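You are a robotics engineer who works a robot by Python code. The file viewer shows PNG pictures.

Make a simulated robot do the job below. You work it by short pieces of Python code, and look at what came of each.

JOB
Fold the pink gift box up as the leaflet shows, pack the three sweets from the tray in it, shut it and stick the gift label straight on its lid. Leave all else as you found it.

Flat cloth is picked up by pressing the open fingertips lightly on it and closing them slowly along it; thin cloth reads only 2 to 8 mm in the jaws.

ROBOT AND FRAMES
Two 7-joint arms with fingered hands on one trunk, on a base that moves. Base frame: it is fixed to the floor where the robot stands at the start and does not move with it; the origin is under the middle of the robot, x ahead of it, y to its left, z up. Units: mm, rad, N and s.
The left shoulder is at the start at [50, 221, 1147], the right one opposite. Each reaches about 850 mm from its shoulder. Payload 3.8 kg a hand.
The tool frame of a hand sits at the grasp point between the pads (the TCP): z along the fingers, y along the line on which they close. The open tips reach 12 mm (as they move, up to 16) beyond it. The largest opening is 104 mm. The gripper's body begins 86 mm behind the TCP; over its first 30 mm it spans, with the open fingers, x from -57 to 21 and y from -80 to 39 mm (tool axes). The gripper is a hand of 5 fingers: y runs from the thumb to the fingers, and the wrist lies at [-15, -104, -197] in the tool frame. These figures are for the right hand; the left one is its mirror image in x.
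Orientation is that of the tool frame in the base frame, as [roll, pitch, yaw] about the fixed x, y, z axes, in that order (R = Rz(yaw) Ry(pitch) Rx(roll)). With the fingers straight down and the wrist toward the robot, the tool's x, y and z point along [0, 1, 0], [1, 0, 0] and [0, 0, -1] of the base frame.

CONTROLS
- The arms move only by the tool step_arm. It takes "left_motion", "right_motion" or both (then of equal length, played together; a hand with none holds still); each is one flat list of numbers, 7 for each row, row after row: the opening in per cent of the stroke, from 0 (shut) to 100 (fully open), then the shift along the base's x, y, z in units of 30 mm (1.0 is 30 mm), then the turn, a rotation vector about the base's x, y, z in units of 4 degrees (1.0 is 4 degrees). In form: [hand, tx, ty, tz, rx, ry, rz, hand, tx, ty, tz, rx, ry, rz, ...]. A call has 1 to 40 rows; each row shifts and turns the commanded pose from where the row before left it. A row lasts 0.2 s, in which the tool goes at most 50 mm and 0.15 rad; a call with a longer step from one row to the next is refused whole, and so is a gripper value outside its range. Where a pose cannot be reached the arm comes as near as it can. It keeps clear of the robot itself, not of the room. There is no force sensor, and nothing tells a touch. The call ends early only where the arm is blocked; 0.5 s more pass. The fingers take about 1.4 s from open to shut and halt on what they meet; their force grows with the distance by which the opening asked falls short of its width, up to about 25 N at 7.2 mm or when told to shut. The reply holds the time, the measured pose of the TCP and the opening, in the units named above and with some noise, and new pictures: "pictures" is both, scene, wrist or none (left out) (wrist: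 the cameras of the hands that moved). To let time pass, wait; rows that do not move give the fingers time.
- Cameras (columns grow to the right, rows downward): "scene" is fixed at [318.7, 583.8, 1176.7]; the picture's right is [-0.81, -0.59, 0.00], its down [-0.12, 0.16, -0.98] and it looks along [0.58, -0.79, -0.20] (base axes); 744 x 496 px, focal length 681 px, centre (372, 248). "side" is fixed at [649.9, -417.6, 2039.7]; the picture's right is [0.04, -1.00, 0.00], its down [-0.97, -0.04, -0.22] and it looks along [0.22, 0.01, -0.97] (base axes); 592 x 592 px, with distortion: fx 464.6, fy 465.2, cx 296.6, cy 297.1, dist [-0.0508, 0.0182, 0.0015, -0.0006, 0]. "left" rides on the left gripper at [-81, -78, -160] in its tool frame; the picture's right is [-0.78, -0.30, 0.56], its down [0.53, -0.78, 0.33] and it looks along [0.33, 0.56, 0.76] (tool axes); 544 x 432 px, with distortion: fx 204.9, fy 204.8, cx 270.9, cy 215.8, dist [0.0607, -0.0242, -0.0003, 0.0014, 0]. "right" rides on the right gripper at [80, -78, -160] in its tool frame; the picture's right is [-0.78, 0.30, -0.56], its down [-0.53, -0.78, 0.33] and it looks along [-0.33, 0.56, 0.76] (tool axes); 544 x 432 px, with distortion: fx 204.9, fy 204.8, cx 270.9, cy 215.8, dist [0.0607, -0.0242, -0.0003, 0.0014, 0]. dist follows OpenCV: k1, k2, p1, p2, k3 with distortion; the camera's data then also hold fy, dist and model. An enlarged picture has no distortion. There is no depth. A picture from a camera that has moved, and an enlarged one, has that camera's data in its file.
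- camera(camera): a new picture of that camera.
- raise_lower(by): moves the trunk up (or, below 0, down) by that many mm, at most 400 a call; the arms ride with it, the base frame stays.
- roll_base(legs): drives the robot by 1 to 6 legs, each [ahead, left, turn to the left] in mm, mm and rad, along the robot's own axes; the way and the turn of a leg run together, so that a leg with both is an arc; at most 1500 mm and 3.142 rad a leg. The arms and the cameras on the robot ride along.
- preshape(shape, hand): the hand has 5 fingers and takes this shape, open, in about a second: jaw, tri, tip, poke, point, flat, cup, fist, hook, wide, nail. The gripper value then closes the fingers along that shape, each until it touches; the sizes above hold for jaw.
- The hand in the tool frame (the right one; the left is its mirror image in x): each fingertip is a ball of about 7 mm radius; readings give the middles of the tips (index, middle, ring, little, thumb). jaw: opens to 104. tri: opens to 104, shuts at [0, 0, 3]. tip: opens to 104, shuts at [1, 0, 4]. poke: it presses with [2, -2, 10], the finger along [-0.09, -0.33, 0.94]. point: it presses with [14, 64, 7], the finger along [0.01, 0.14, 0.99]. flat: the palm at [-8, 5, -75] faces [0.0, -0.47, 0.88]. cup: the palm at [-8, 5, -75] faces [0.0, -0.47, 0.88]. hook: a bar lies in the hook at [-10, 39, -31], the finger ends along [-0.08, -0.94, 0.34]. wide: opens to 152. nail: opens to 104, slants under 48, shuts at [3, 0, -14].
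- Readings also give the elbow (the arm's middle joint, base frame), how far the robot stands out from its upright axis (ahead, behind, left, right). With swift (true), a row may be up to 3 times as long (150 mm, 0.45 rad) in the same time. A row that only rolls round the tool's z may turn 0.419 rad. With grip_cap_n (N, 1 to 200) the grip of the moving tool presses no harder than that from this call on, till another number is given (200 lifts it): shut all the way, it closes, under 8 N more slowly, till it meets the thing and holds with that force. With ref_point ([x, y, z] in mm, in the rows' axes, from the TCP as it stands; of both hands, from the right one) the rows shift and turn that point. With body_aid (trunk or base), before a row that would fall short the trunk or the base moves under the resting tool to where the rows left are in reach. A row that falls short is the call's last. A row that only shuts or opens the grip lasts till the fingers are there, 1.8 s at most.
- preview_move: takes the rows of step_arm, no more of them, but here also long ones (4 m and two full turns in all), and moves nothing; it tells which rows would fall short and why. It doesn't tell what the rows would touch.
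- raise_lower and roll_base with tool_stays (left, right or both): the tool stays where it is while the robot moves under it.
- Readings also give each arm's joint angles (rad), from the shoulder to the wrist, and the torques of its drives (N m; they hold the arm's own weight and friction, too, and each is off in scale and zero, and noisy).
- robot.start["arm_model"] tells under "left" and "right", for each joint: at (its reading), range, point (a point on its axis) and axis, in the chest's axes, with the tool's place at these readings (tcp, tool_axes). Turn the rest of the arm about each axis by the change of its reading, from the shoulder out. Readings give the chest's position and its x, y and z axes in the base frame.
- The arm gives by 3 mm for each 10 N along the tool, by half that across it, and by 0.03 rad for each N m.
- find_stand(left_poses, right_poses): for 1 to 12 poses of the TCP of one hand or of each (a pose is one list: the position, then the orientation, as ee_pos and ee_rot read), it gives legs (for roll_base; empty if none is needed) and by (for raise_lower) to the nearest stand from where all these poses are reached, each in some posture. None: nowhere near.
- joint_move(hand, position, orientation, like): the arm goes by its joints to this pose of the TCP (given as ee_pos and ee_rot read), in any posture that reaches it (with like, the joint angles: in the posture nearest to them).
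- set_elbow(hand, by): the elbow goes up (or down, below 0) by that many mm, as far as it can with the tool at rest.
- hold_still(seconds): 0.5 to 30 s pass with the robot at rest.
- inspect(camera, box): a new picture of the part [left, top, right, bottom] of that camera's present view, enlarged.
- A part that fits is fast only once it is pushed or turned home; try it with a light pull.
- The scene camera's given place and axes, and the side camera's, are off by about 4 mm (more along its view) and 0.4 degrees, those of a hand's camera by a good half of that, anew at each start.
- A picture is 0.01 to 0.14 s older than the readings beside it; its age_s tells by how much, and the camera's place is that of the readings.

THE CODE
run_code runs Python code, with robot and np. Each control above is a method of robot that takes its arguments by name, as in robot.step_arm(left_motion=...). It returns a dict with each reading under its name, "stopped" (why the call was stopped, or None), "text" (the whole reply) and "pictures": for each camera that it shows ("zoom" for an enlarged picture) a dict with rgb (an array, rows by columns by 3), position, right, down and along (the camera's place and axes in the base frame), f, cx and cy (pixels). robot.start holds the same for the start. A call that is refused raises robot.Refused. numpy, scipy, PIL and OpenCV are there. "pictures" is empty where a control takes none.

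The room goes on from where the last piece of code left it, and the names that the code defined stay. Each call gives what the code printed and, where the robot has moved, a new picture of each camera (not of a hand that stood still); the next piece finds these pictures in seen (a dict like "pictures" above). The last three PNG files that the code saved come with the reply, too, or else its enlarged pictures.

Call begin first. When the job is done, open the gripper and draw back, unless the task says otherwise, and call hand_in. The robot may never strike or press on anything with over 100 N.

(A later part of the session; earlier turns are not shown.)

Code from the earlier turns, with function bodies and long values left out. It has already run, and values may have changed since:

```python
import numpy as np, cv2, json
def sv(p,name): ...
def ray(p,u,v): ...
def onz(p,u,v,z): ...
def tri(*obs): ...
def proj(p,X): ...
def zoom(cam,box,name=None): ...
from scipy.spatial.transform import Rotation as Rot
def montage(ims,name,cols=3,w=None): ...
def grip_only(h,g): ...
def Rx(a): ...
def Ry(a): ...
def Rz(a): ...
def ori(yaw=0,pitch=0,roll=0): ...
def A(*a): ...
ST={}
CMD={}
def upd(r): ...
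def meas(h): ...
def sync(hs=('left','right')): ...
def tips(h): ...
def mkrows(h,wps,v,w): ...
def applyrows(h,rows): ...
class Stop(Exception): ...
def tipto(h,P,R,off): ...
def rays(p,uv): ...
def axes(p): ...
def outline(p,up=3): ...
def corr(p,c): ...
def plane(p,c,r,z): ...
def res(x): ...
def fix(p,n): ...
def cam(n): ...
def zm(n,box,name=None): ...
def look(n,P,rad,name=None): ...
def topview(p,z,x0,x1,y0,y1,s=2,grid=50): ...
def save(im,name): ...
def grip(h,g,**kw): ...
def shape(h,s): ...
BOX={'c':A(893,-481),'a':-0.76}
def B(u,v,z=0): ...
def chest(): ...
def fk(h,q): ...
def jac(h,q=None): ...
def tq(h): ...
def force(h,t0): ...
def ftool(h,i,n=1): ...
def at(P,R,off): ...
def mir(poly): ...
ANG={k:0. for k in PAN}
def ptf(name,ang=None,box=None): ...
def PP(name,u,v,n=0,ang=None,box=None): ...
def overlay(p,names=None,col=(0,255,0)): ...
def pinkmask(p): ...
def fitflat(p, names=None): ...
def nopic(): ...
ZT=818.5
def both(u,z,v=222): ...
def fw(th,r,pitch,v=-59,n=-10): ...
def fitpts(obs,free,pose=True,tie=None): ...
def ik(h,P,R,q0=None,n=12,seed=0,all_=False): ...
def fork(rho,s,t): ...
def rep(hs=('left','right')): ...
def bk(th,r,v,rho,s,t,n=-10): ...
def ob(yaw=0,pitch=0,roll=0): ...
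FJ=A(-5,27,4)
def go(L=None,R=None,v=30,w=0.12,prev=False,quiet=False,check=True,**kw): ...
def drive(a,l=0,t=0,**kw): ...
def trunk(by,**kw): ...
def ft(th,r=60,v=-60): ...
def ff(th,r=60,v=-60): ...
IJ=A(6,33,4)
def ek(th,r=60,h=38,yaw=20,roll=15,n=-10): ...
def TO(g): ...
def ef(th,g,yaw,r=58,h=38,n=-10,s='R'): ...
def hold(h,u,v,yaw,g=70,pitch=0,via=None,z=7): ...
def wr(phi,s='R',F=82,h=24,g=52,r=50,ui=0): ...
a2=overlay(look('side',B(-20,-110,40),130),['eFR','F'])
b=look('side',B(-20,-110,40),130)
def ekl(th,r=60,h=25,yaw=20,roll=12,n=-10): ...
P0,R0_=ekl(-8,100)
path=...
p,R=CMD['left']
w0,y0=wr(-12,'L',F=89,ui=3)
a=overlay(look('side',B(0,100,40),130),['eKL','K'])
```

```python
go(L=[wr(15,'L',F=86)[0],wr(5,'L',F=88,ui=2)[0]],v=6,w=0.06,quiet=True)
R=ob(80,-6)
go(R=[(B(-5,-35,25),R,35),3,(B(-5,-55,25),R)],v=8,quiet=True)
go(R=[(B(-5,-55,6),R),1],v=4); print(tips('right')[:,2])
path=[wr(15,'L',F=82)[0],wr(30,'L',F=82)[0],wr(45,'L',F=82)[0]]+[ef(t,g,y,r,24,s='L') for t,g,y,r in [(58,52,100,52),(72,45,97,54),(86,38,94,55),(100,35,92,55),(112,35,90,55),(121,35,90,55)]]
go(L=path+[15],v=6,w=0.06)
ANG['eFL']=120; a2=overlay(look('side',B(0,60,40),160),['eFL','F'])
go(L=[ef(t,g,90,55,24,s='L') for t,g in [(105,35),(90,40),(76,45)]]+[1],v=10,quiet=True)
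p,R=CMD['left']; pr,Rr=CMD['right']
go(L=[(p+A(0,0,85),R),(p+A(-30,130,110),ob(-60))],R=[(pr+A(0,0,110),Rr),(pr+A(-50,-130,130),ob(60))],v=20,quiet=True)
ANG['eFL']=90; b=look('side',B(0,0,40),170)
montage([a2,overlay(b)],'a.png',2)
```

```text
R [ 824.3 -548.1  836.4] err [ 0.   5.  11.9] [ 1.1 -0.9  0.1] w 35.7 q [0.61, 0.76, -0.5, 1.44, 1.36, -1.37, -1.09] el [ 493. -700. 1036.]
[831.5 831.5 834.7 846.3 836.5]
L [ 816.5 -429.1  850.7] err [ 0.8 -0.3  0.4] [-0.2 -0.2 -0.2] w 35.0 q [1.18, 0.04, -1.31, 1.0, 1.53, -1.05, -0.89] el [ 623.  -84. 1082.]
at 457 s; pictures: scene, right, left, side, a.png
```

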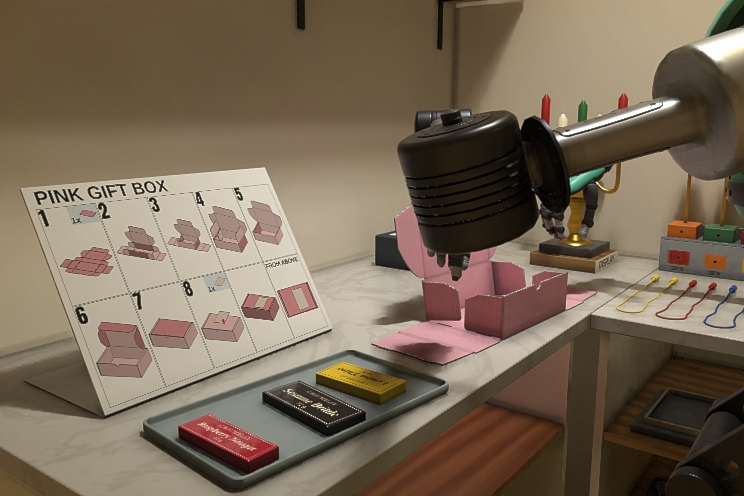

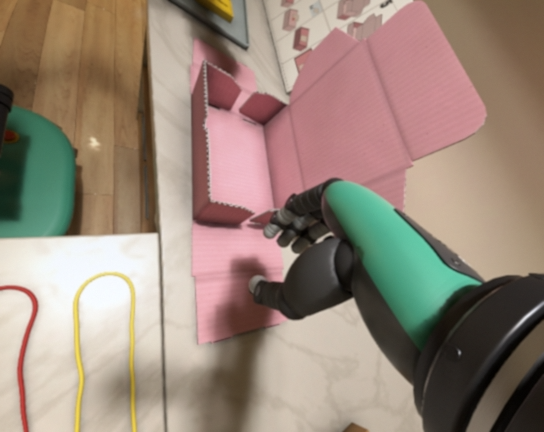

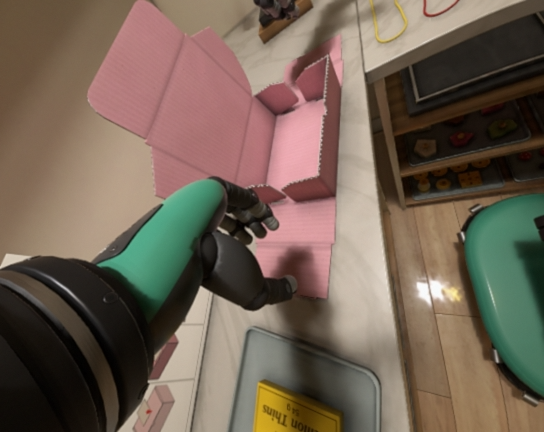

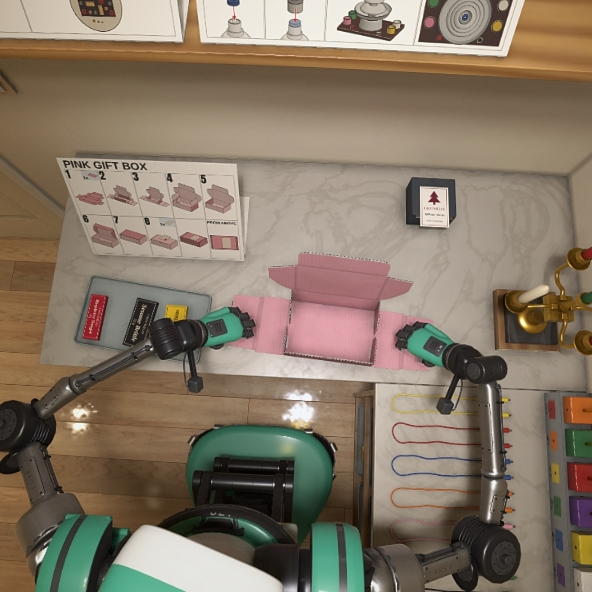

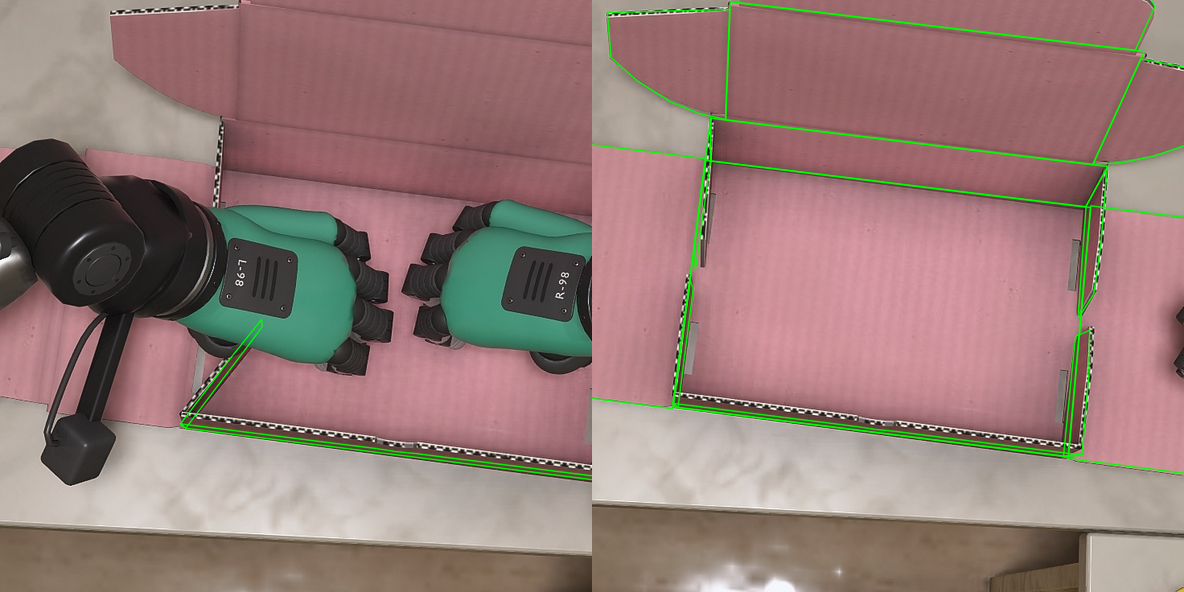

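```python
ANG.update(F=89.5,K=83,eKL=93,eFL=88)
shape('left','nail'); grip('left',56); THL=ftool('left',4); print(ST['left_fingertips'])
def pinchF(v,h='right',g=40):
    k='L' if h=='left' else 'R'; R=ob(4.5 if h=='right' else -4.5,0); P=PP('F',-74.5-54,v)+A(0,0,2)
    go(**{k:[(P+A(0,0,85),R,g)]},quiet=True); go(**{k:[(P,R),1]},v=12,quiet=True)
    grip(h,0,grip_cap_n=14); go(**{k:[2]},quiet=True); return P,R
def tiltpose(P,R,deg):
    H=B(74.5,0,0); ax=Rz(BOX['a'])@A(0,1,0); Q=Rot.from_rotvec(ax*np.radians(deg)).as_matrix(); return (H+Q@(P-H),Q@R)
RL=ob(-90,28)
go(L=[(at(B(-30,285,70),RL,THL),RL),(at(B(-30,282,12.5),RL,THL),RL)],v=15)
Pp,Rp=pinchF(25)
go(R=[tiltpose(Pp,Rp,a) for a in (5,10,15.5)]+[1],v=6)
print(tips('left'))
montage([look('scene',B(-10,220,30),90),cam('left')],'a.png',2)
```

```text
[[-0.2, 36.0, -5.8], [8.6, -3.2, -47.0], [24.4, -7.4, -54.2], [37.3, -8.1, -60.9], [0.4, -37.3, -7.4]]
L [ 824.  -253.4  842.6] err [-1.1 -2.   0.6] [-0.3 -0.1 -0.3] w 58.7 q [0.88, 0.53, -1.01, 1.15, 2.11, -1.14, -1.56] el [ 563.   61. 1038.]
R [ 783.8 -466.7  915.7] err [1.6 2.4 1.8] [-0.3 -0.3  0.6] w 0.1 q [0.6, 0.7, -0.57, 2.01, 0.68, -1.68, 0.72] el [ 498. -684. 1023.]
[[ 822.2 -280.1  864. ]
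 [ 835.8 -227.1  881.8]
 [ 852.1 -221.5  886.3]
 [ 865.3 -218.9  891.9]
 [ 828.8 -215.1  830.8]]
at 472 s; pictures: scene, right, left, side, a.png
```

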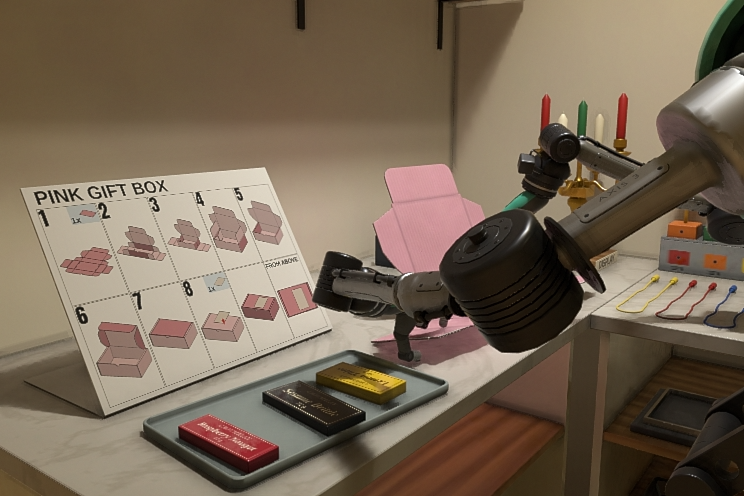

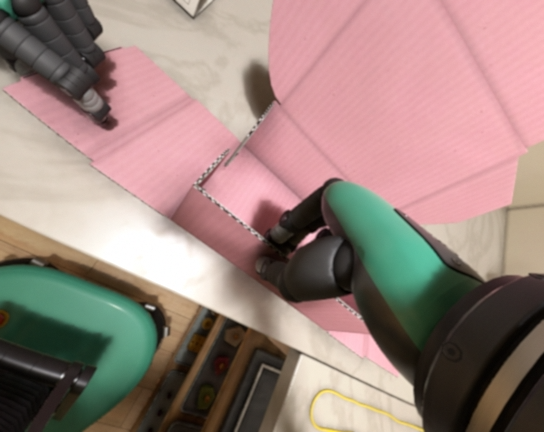

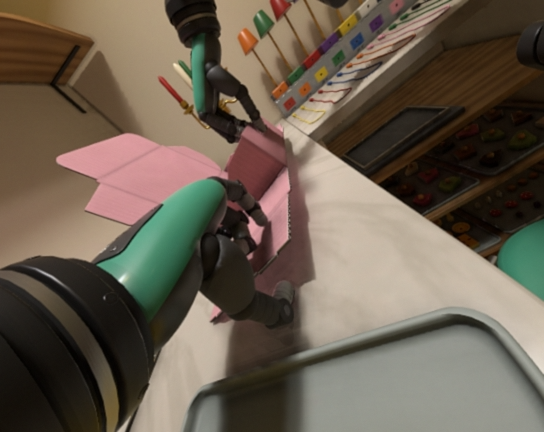

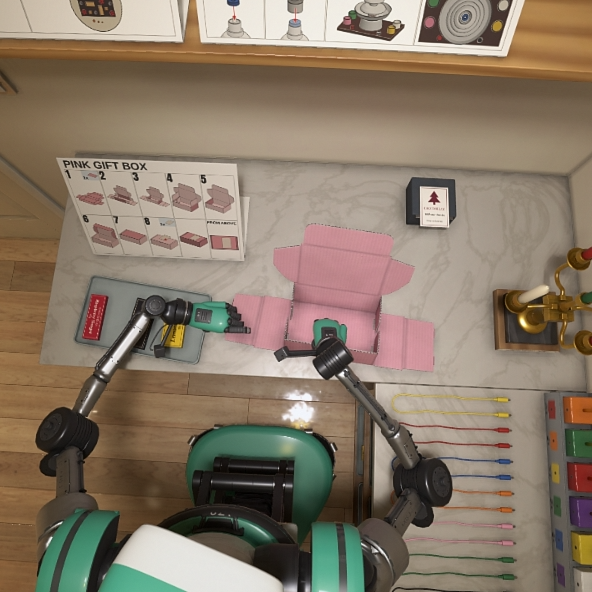

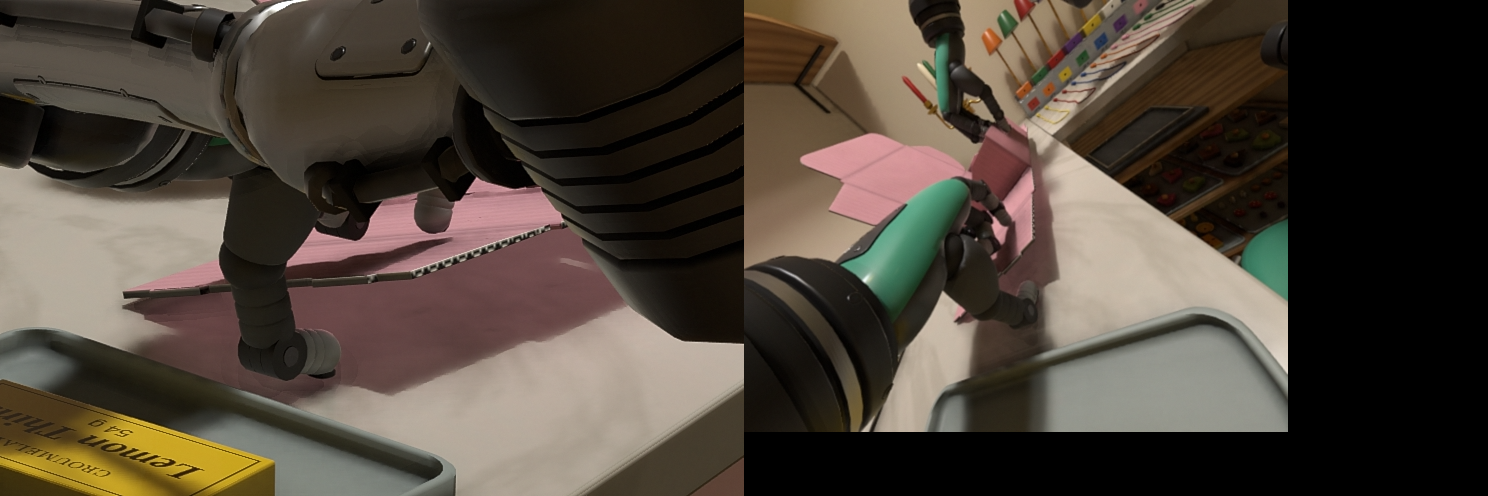

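```python
go(L=[(at(B(-28,255,12.5),RL,THL),RL),1],v=6)
go(R=[tiltpose(Pp,Rp,a) for a in (10,5,0.5)]+[1],v=6,quiet=True)
grip('right',40)
p,R=CMD['right']
hold('right',-5,-45,80,50,via=[(p+A(0,0,70),R),(B(-30,-30,135),ob(45))])
b=look('side',B(0,60,30),240)
montage([overlay(b),look('scene',B(-10,220,30),90)],'a.png',2)
```

```text
L [ 824.2 -278.1  842.7] err [-0.5  0.4  0.7] [-0.1 -0.1 -0.2] w 58.7 q [0.89, 0.48, -1.02, 1.15, 2.08, -1.11, -1.53] el [ 566.   48. 1036.]
hold right [-0.1 -0.  16.8] [0.8 3.1 9.9]
at 484 s; pictures: scene, right, left, side, a.png
```

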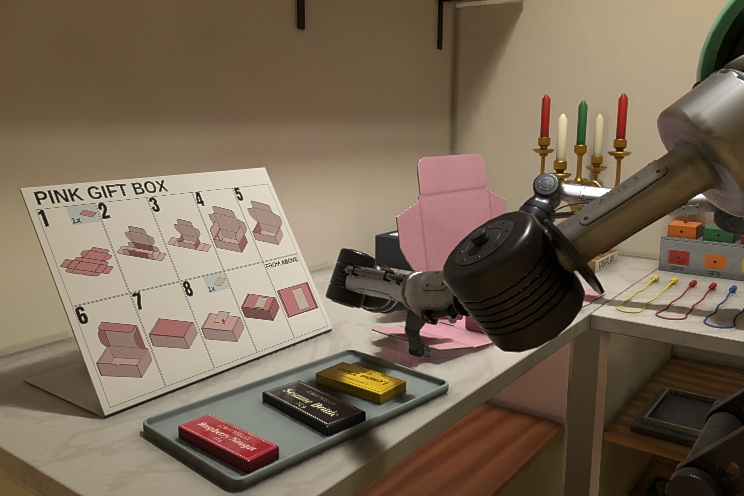

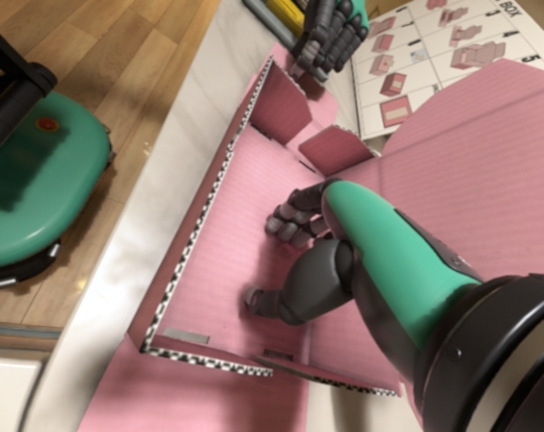

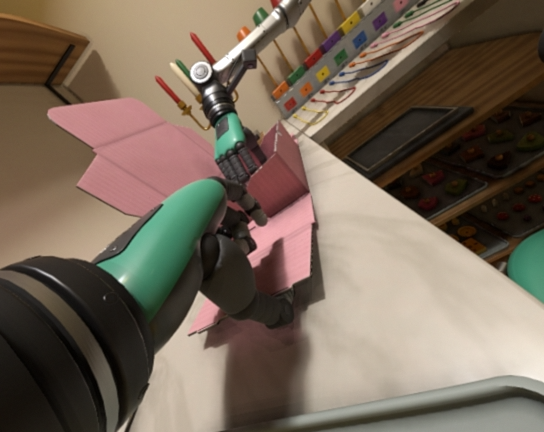

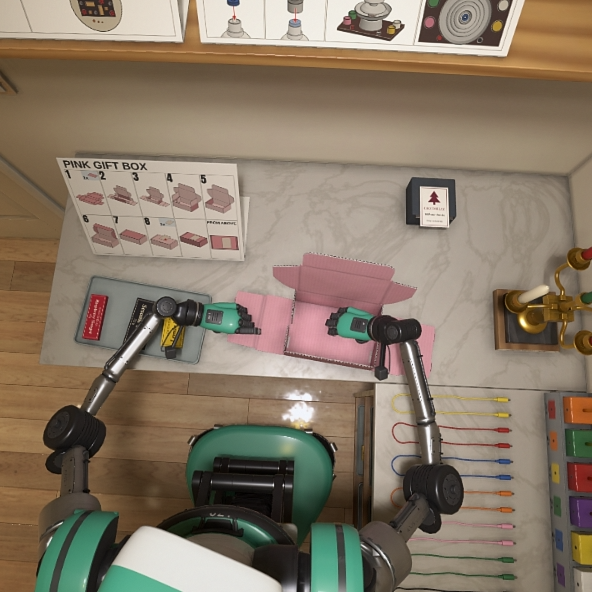

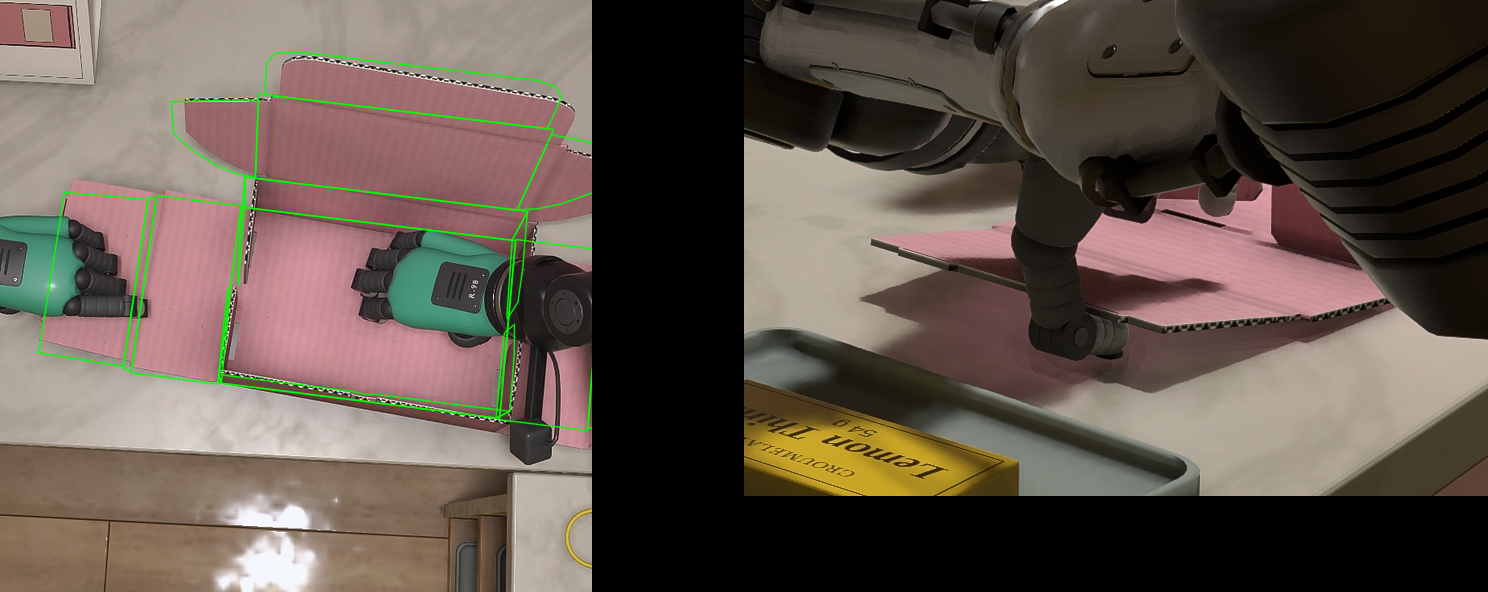

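```python
ANG['oL']=7
fitpts([(b,'oL',(-75.5,188),(135,368)),(b,'oL',(75.5,188),(167,190)),(b,'iL',(68.5,266),(75,180)),(b,'base',(-39.5,109.5),(234,342)),(b,'F',(-147,-113),(504,419)),(b,'F',(-147,10),(349,396)),
(b,'K',(147.5,113),(256,180)),(b,'K',(147.5,-113),(537,224)),(b,'lid',(292.5,104.5),(270,97)),(b,'lid',(292.5,-104.5),(566,146)),(b,'base',(-74.5,-116),(499,432))],['K','F','lid','oL'])
def sw(th,d,pitch,s='L',u=-25,eng=11):
    sg=1 if s=='L' else -1; R=ob(-90*sg,pitch)
    return (at(PP('i'+s,u,sg*(266-eng),-10,{'o'+s:th,'r'+s:d,'i'+s:d}),R,THL*[sg,1,1]),R)
print(tips('left')[4],PP('iL',-25,255,-10,{'oL':6,'rL':2,'iL':2}))
go(L=[sw(7,3,28),sw(13,6,27),sw(20,9,25),sw(30,11,22),sw(42,12,20),1],v=7)
ANG.update(oL=42,rL=12,iL=12)
montage([overlay(look('side',B(0,130,50),170),['oL','iL','base']),overlay(cam('right'),['oL','iL']),overlay(cam('left'),['oL','iL'])],'a.png',3)
```

```text
box [ 828.2 -502. ] -7.7 {'K': 82.7, 'F': 91.7, 'lid': -3.0, 'oL': 9.6} res [2.3 0.4 1.9 0.4 4.8 2.2 1.8 1.4 0.9 0.6 0.3]
[ 827.5 -243.5  831.8] [ 837.5 -245.6  829.1]
L [ 825.8 -332.2  930.8] err [ 0.1 -1.6  0.4] [-0.4 -0.3 -0. ] w 58.6 q [1.1, 0.44, -1.11, 1.3, 1.93, -1.1, -1.17] el [ 603.   32. 1078.]
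at 488 s; pictures: scene, left, side, a.png
```

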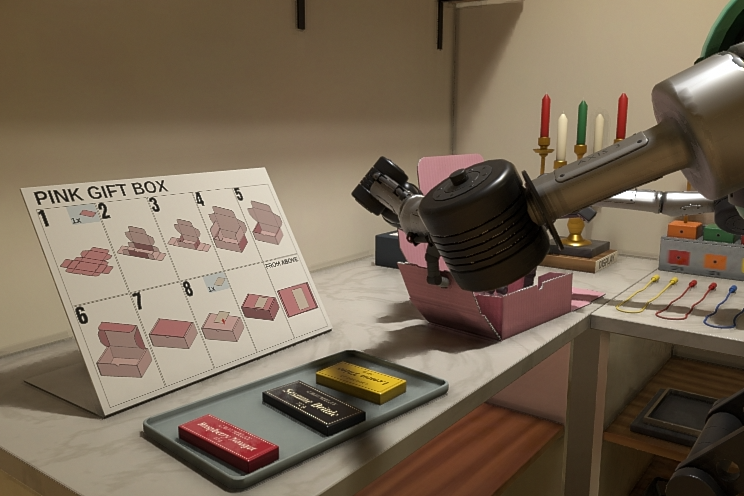

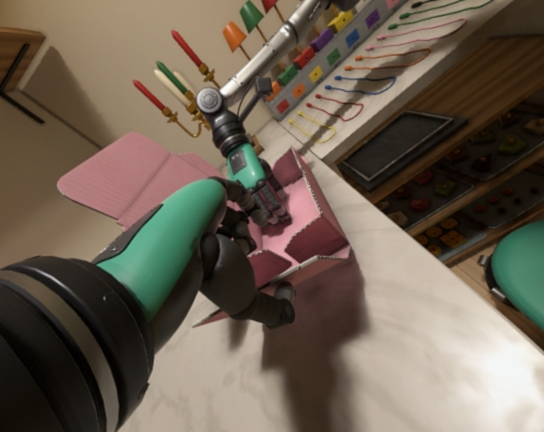

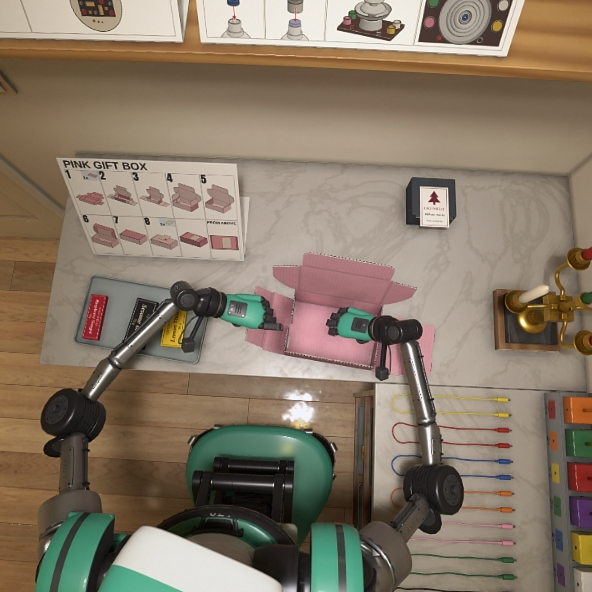

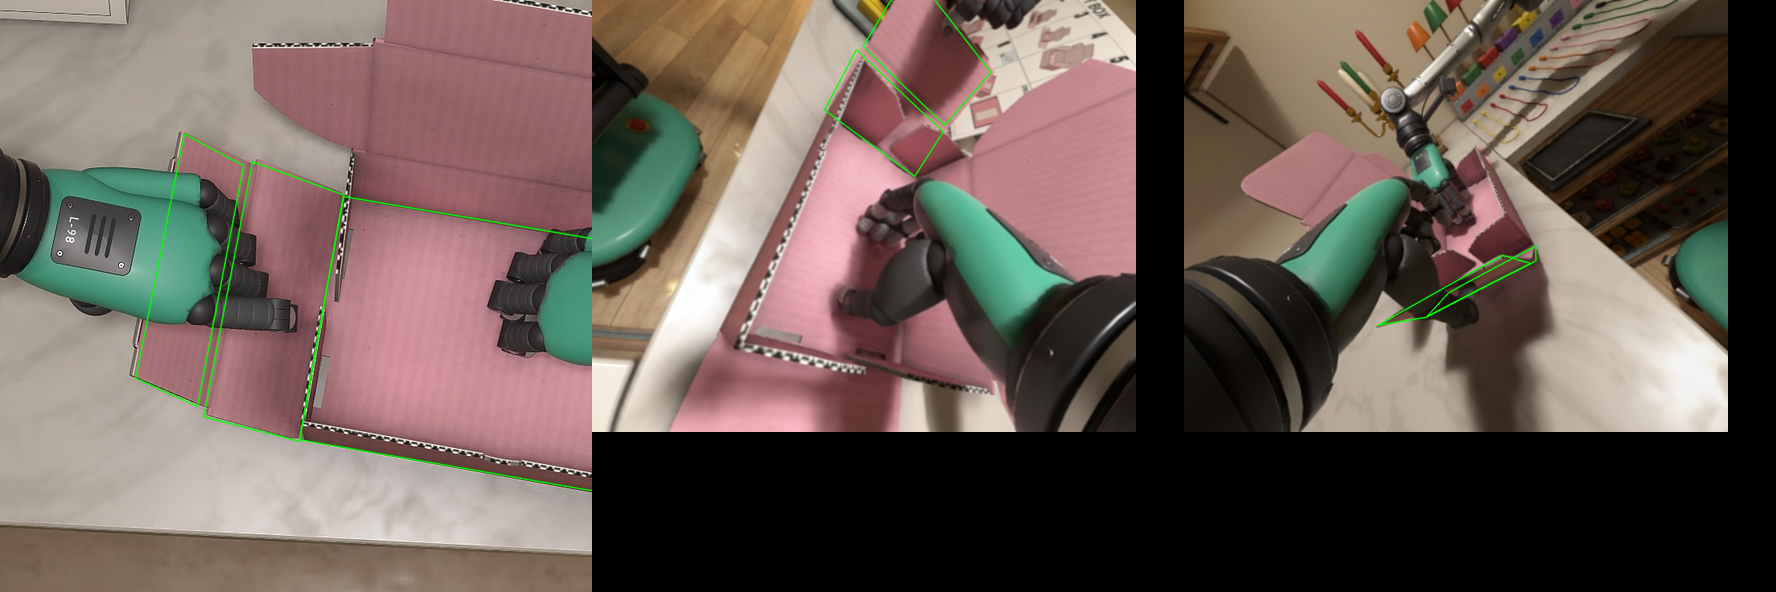

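```python
go(L=[sw(54,11,20),sw(66,11,20),sw(78,11,20),sw(88,12,20),sw(90,20,22),12],v=7)
ANG.update(oL=90,rL=20,iL=20)
a=overlay(look('side',B(0,110,50),150),['oL','iL','F']); c=overlay(cam('right'),['oL','iL'])
go(L=[sw(88,10,20),sw(76,8,20),sw(62,6,20),sw(50,5,20),1],v=9,quiet=True)
p,R=CMD['left']; go(L=[(p+A(0,30,40),R),(p+A(-30,70,90),R)],v=15,quiet=True)
ANG.update(oL=62,rL=5,iL=5)
b=look('side',B(0,110,50),150)
montage([a,c,overlay(b,['oL','iL','F'])],'a.png',3)
```

```text
L [ 809.3 -455.1  959.2] err [ 0.2 -1.4  1.1] [-0.  -0.5 -0.1] w 58.6 q [1.18, 0.17, -1.17, 1.2, 1.84, -0.99, -1.02] el [ 626.  -45. 1087.]
at 501 s; pictures: scene, left, side, a.png
```

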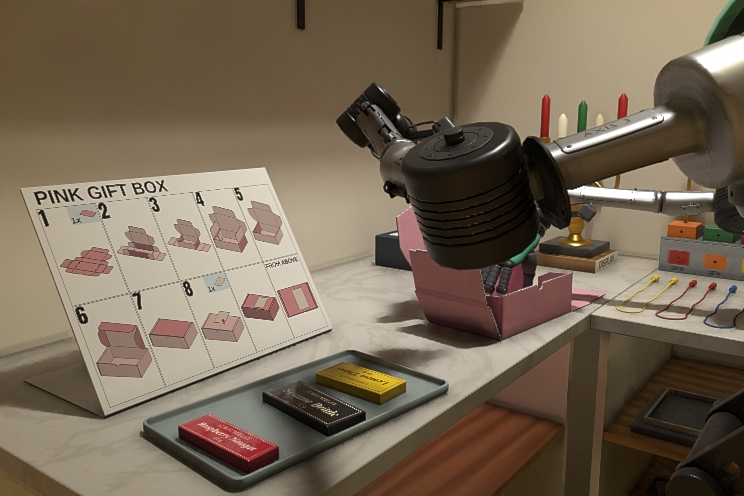

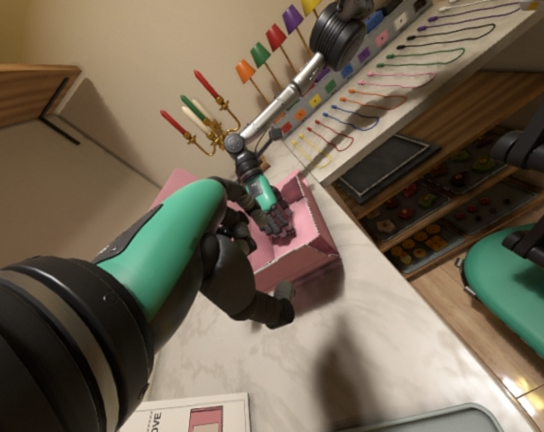

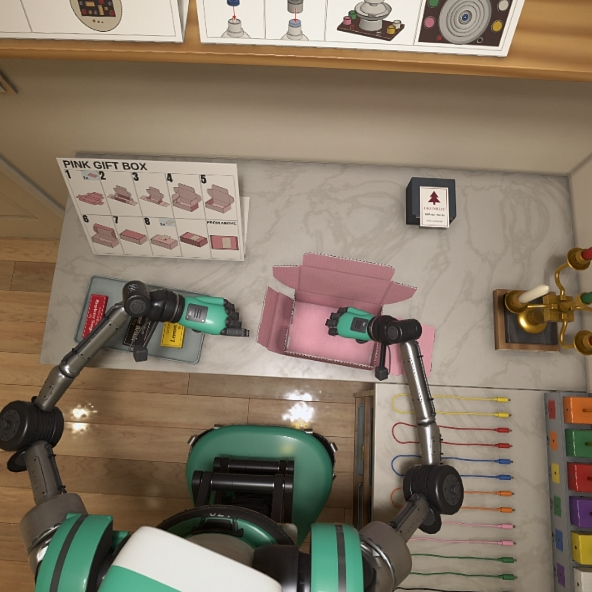

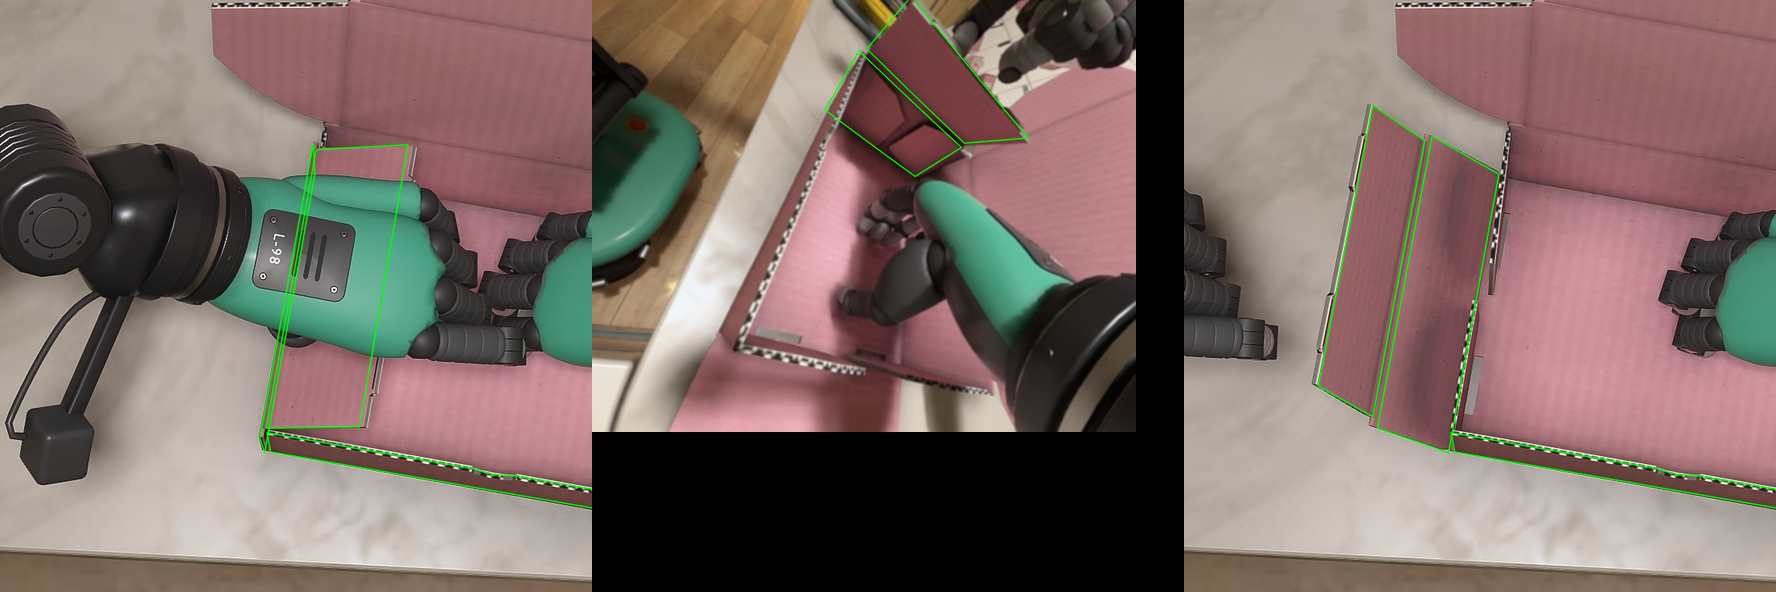

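```python
ANG.update(oL=60.5)
shape('left','jaw'); grip('left',40)
def ffl(th,r=60,v=38):
    R=ob(-8,-4); return (at(PP('F',-74.5-r,v,10,{'F':th}),R,FJ*[-1,1,1]),R)
P0,R0_=ffl(104)
go(L=[(B(-70,170,200),ob(-45)),(P0+A(0,0,110),R0_)],quiet=True)
go(L=[(P0,R0_)],v=15,quiet=True)
go(L=[ffl(t) for t in (92,84,77)]+[6],v=6,quiet=True)
ANG['F']=78; a=overlay(look('side',B(-50,60,50),90),['F'])
go(L=[ffl(t) for t in (90,102)],v=8,quiet=True)
go(L=[(P0+A(0,0,130),R0_),(B(-50,230,200),ob(-70))],quiet=True)
ANG['F']=88; b=look('side',B(-50,60,50),90)
montage([a,overlay(b,['F'])],'a.png',2)
```

```text
at 517 s; pictures: scene, left, side, a.png
```

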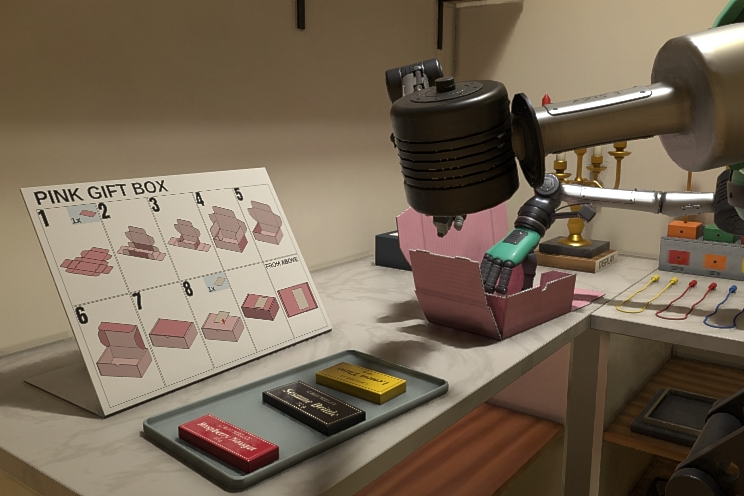

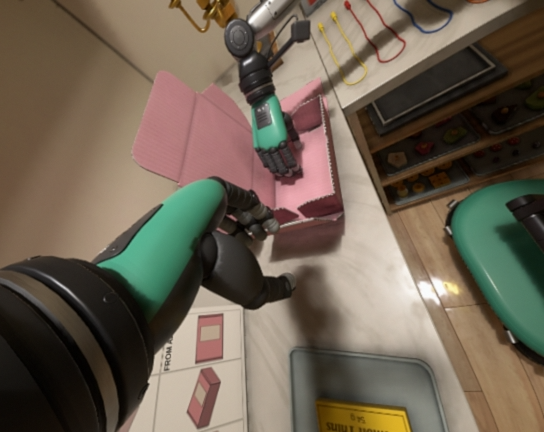

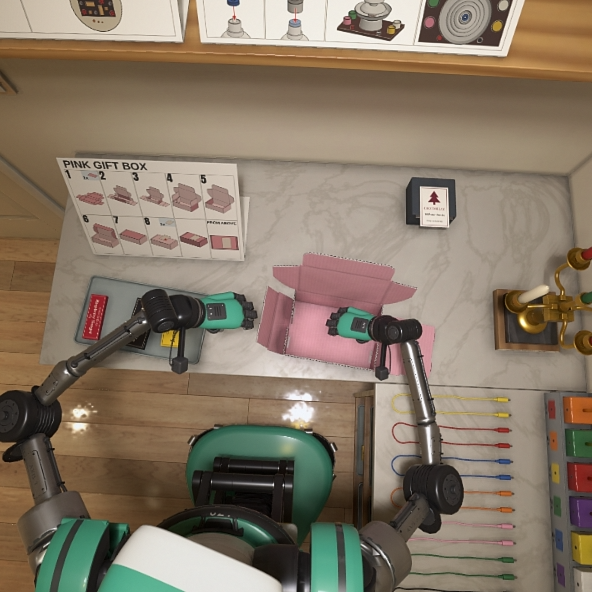

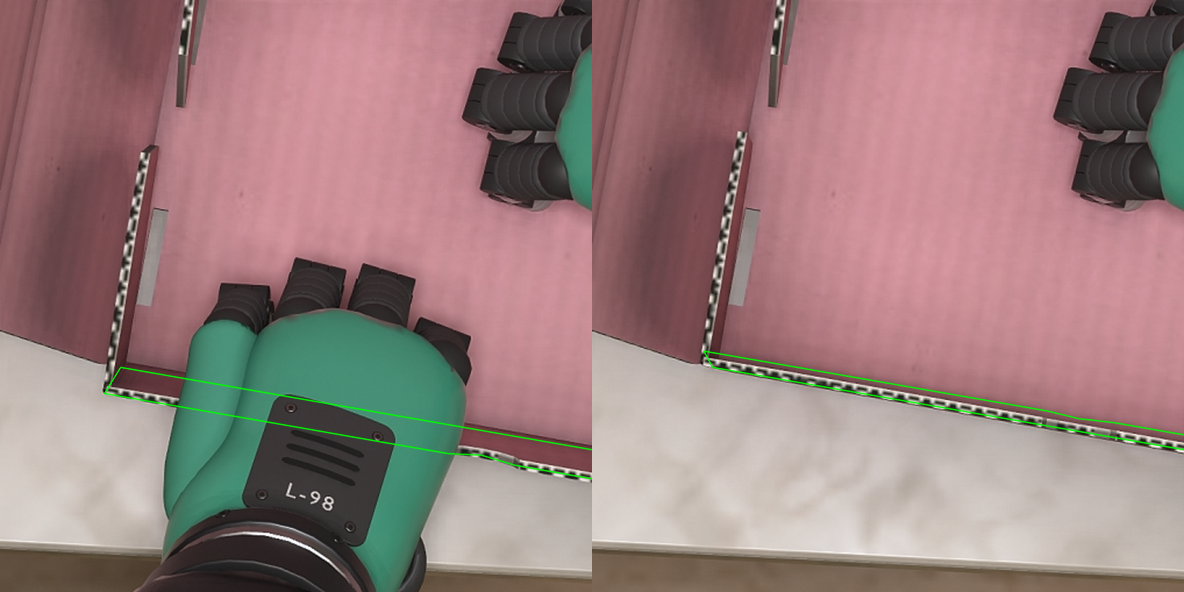

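```python
ANG['F']=85.5
def roll(th,d,s='L',r=55,ht=None,pitch=29,g=63,u=-14,wt=126,n=-10.5):
    sg=1 if s=='L' else -1
    Pf=PP('i'+s,0,sg*(195+r),n,{'o'+s:th,'r'+s:d,'i'+s:d},{'c':A(0,0),'a':0}); wf,hf=sg*Pf[1],Pf[2]-ZT
    if ht is not None:
        D=np.hypot(wt-wf,hf-ht); g=max(0,(D-14)/1.04); pitch=np.degrees(np.arctan2(hf-ht,wt-wf))
    R=ob(-90*sg,pitch)
    return (at(B(u,sg*wf,hf),R,A(0,7+.52*g,4)),R,float(g))
P0,R0_,g0=roll(50,3,r=60)
go(L=[(P0+A(0,25,60),R0_,g0),(P0+A(0,8,0),R0_)],v=20,quiet=True)
go(L=[roll(58,5,r=60),roll(68,10,r=60),roll(78,12,r=59),roll(88,13,r=58),roll(90,22,r=57),roll(90,33,r=56),roll(90,45,r=55),2],v=7)
ANG.update(oL=90,rL=45,iL=45)
print(tips('left')[[1,4]],PP('iL',0,250,-10))
montage([overlay(look('side',B(0,100,50),130),['oL','iL','F']),overlay(cam('right'),['oL','iL']),overlay(cam('left'),['oL','iL'])],'a.png',3)
```

```text
L [ 826.4 -409.2  892.9] err [-0.3 -1.   1.2] [-0.2 -0.1 -0.1] w 67.8 q [1.02, 0.2, -1.08, 1.03, 2.0, -1.03, -1.38] el [ 608.  -35. 1052.]
[[ 831.3 -449.1  910.2]
 [ 830.9 -374.8  870.8]] [ 835.7 -446.5  906.9]
at 526 s; pictures: scene, left, side, a.png
```

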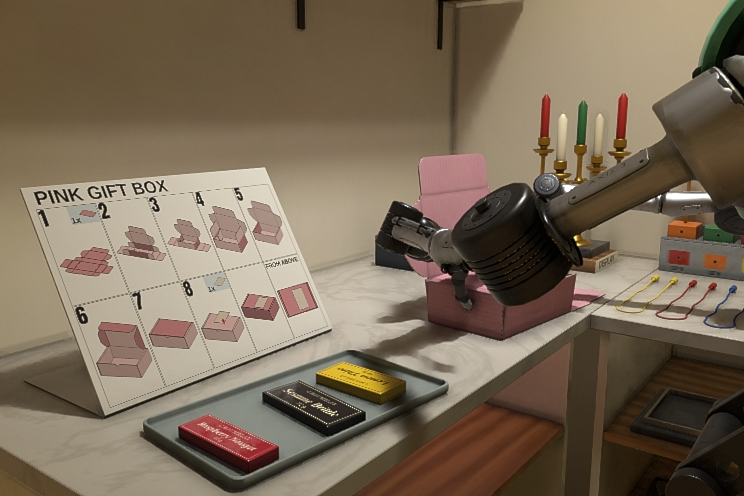

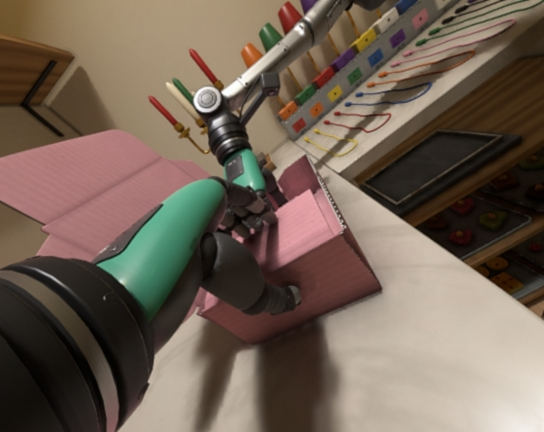

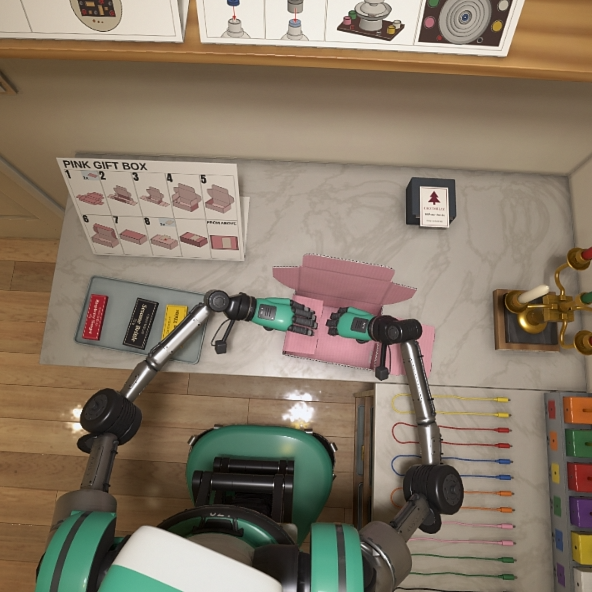

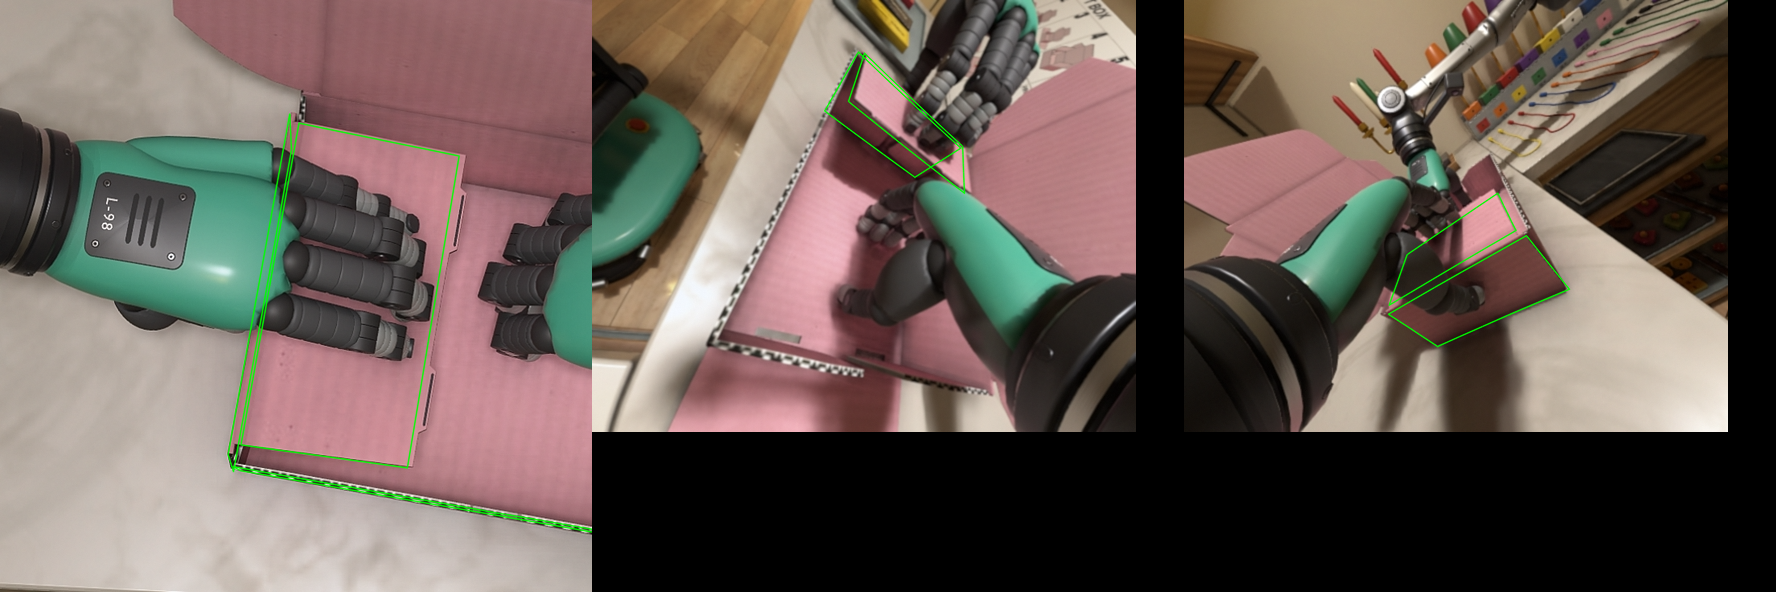

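```python
path=[roll(90,51,r=54,ht=46),roll(90,57,r=53,ht=42),roll(90,63,r=52,ht=38),roll(90,68,r=51,ht=35),roll(90,73,r=50,ht=32),roll(90,77,r=50,ht=30),roll(90,80,r=50,ht=28)]
print([round(p[2]) for p in path])
go(L=path+[2],v=7,w=0.08,grip_cap_n=25)
ANG.update(oL=90,rL=80,iL=80)
print(tips('left')[[1,4]],PP('iL',0,245,-10))
montage([overlay(look('side',B(0,100,50),130),['oL','iL','F']),overlay(look('right',B(0,95,30),90),['oL','iL'])],'a.png',3)
```

```text
[61, 56, 51, 45, 38, 33, 29]
L [ 830.  -399.4  857.8] err [ 1.7 -2.7  5.7] [-0.7 -0.4 -0.2] w 38.7 q [1.21, 0.14, -1.35, 1.02, 1.74, -1.03, -1.07] el [ 626.  -54. 1089.]
[[ 837.2 -428.8  856.2]
 [ 833.4 -375.8  853.6]] [ 839.2 -420.1  849.7]
at 529 s; pictures: scene, left, side, a.png
```

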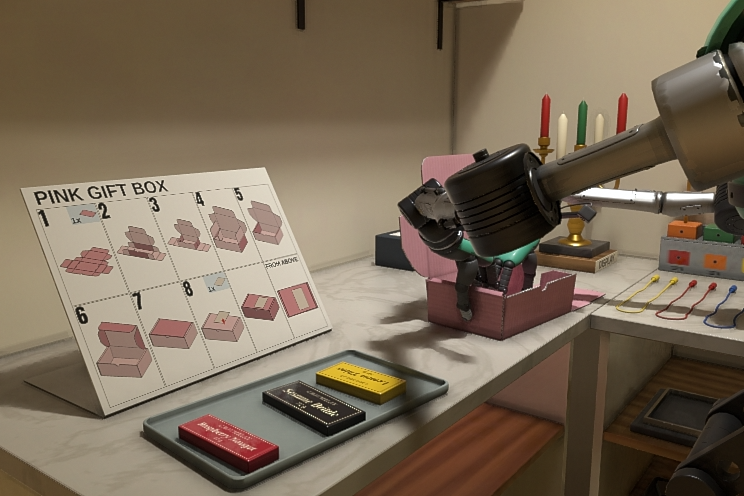

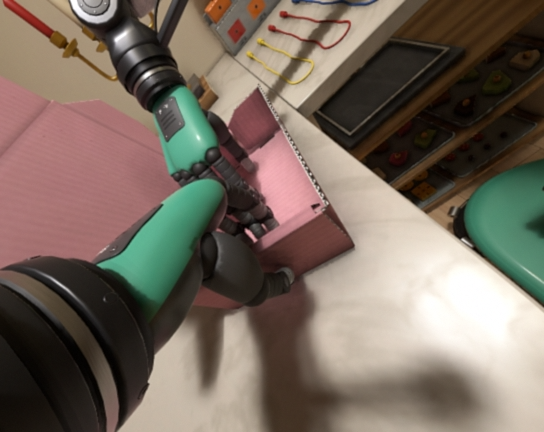

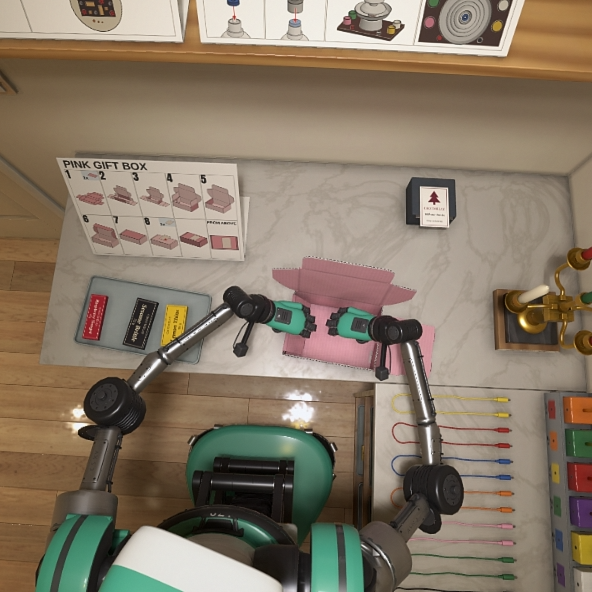

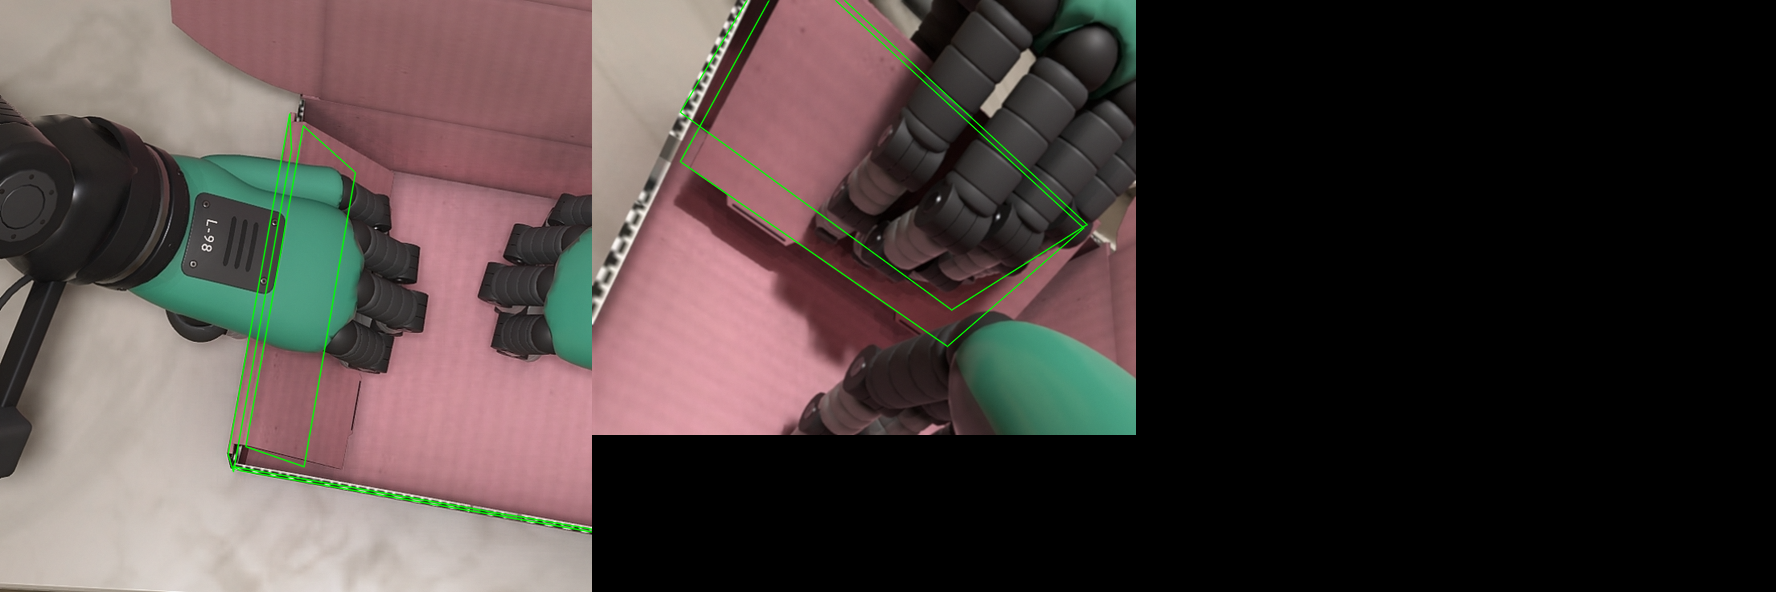

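```python
montage([look('scene',B(-72,110,65),22),look('side',B(72,108,72),25),look('left',B(-72,108,65),25),look('side',B(-72,108,72),25),look('right',B(72,108,70),35),look('scene',B(72,110,70),25)],'a.png',3,560)
print(ST['left_fingertips'])
```

```text
[[-6.1, 28.0, 3.5], [11.1, 27.9, 4.1], [27.4, 26.1, 0.5], [42.6, 25.4, -11.8], [0.1, -24.1, 2.1]]
at 529 s; pictures: a.png
```

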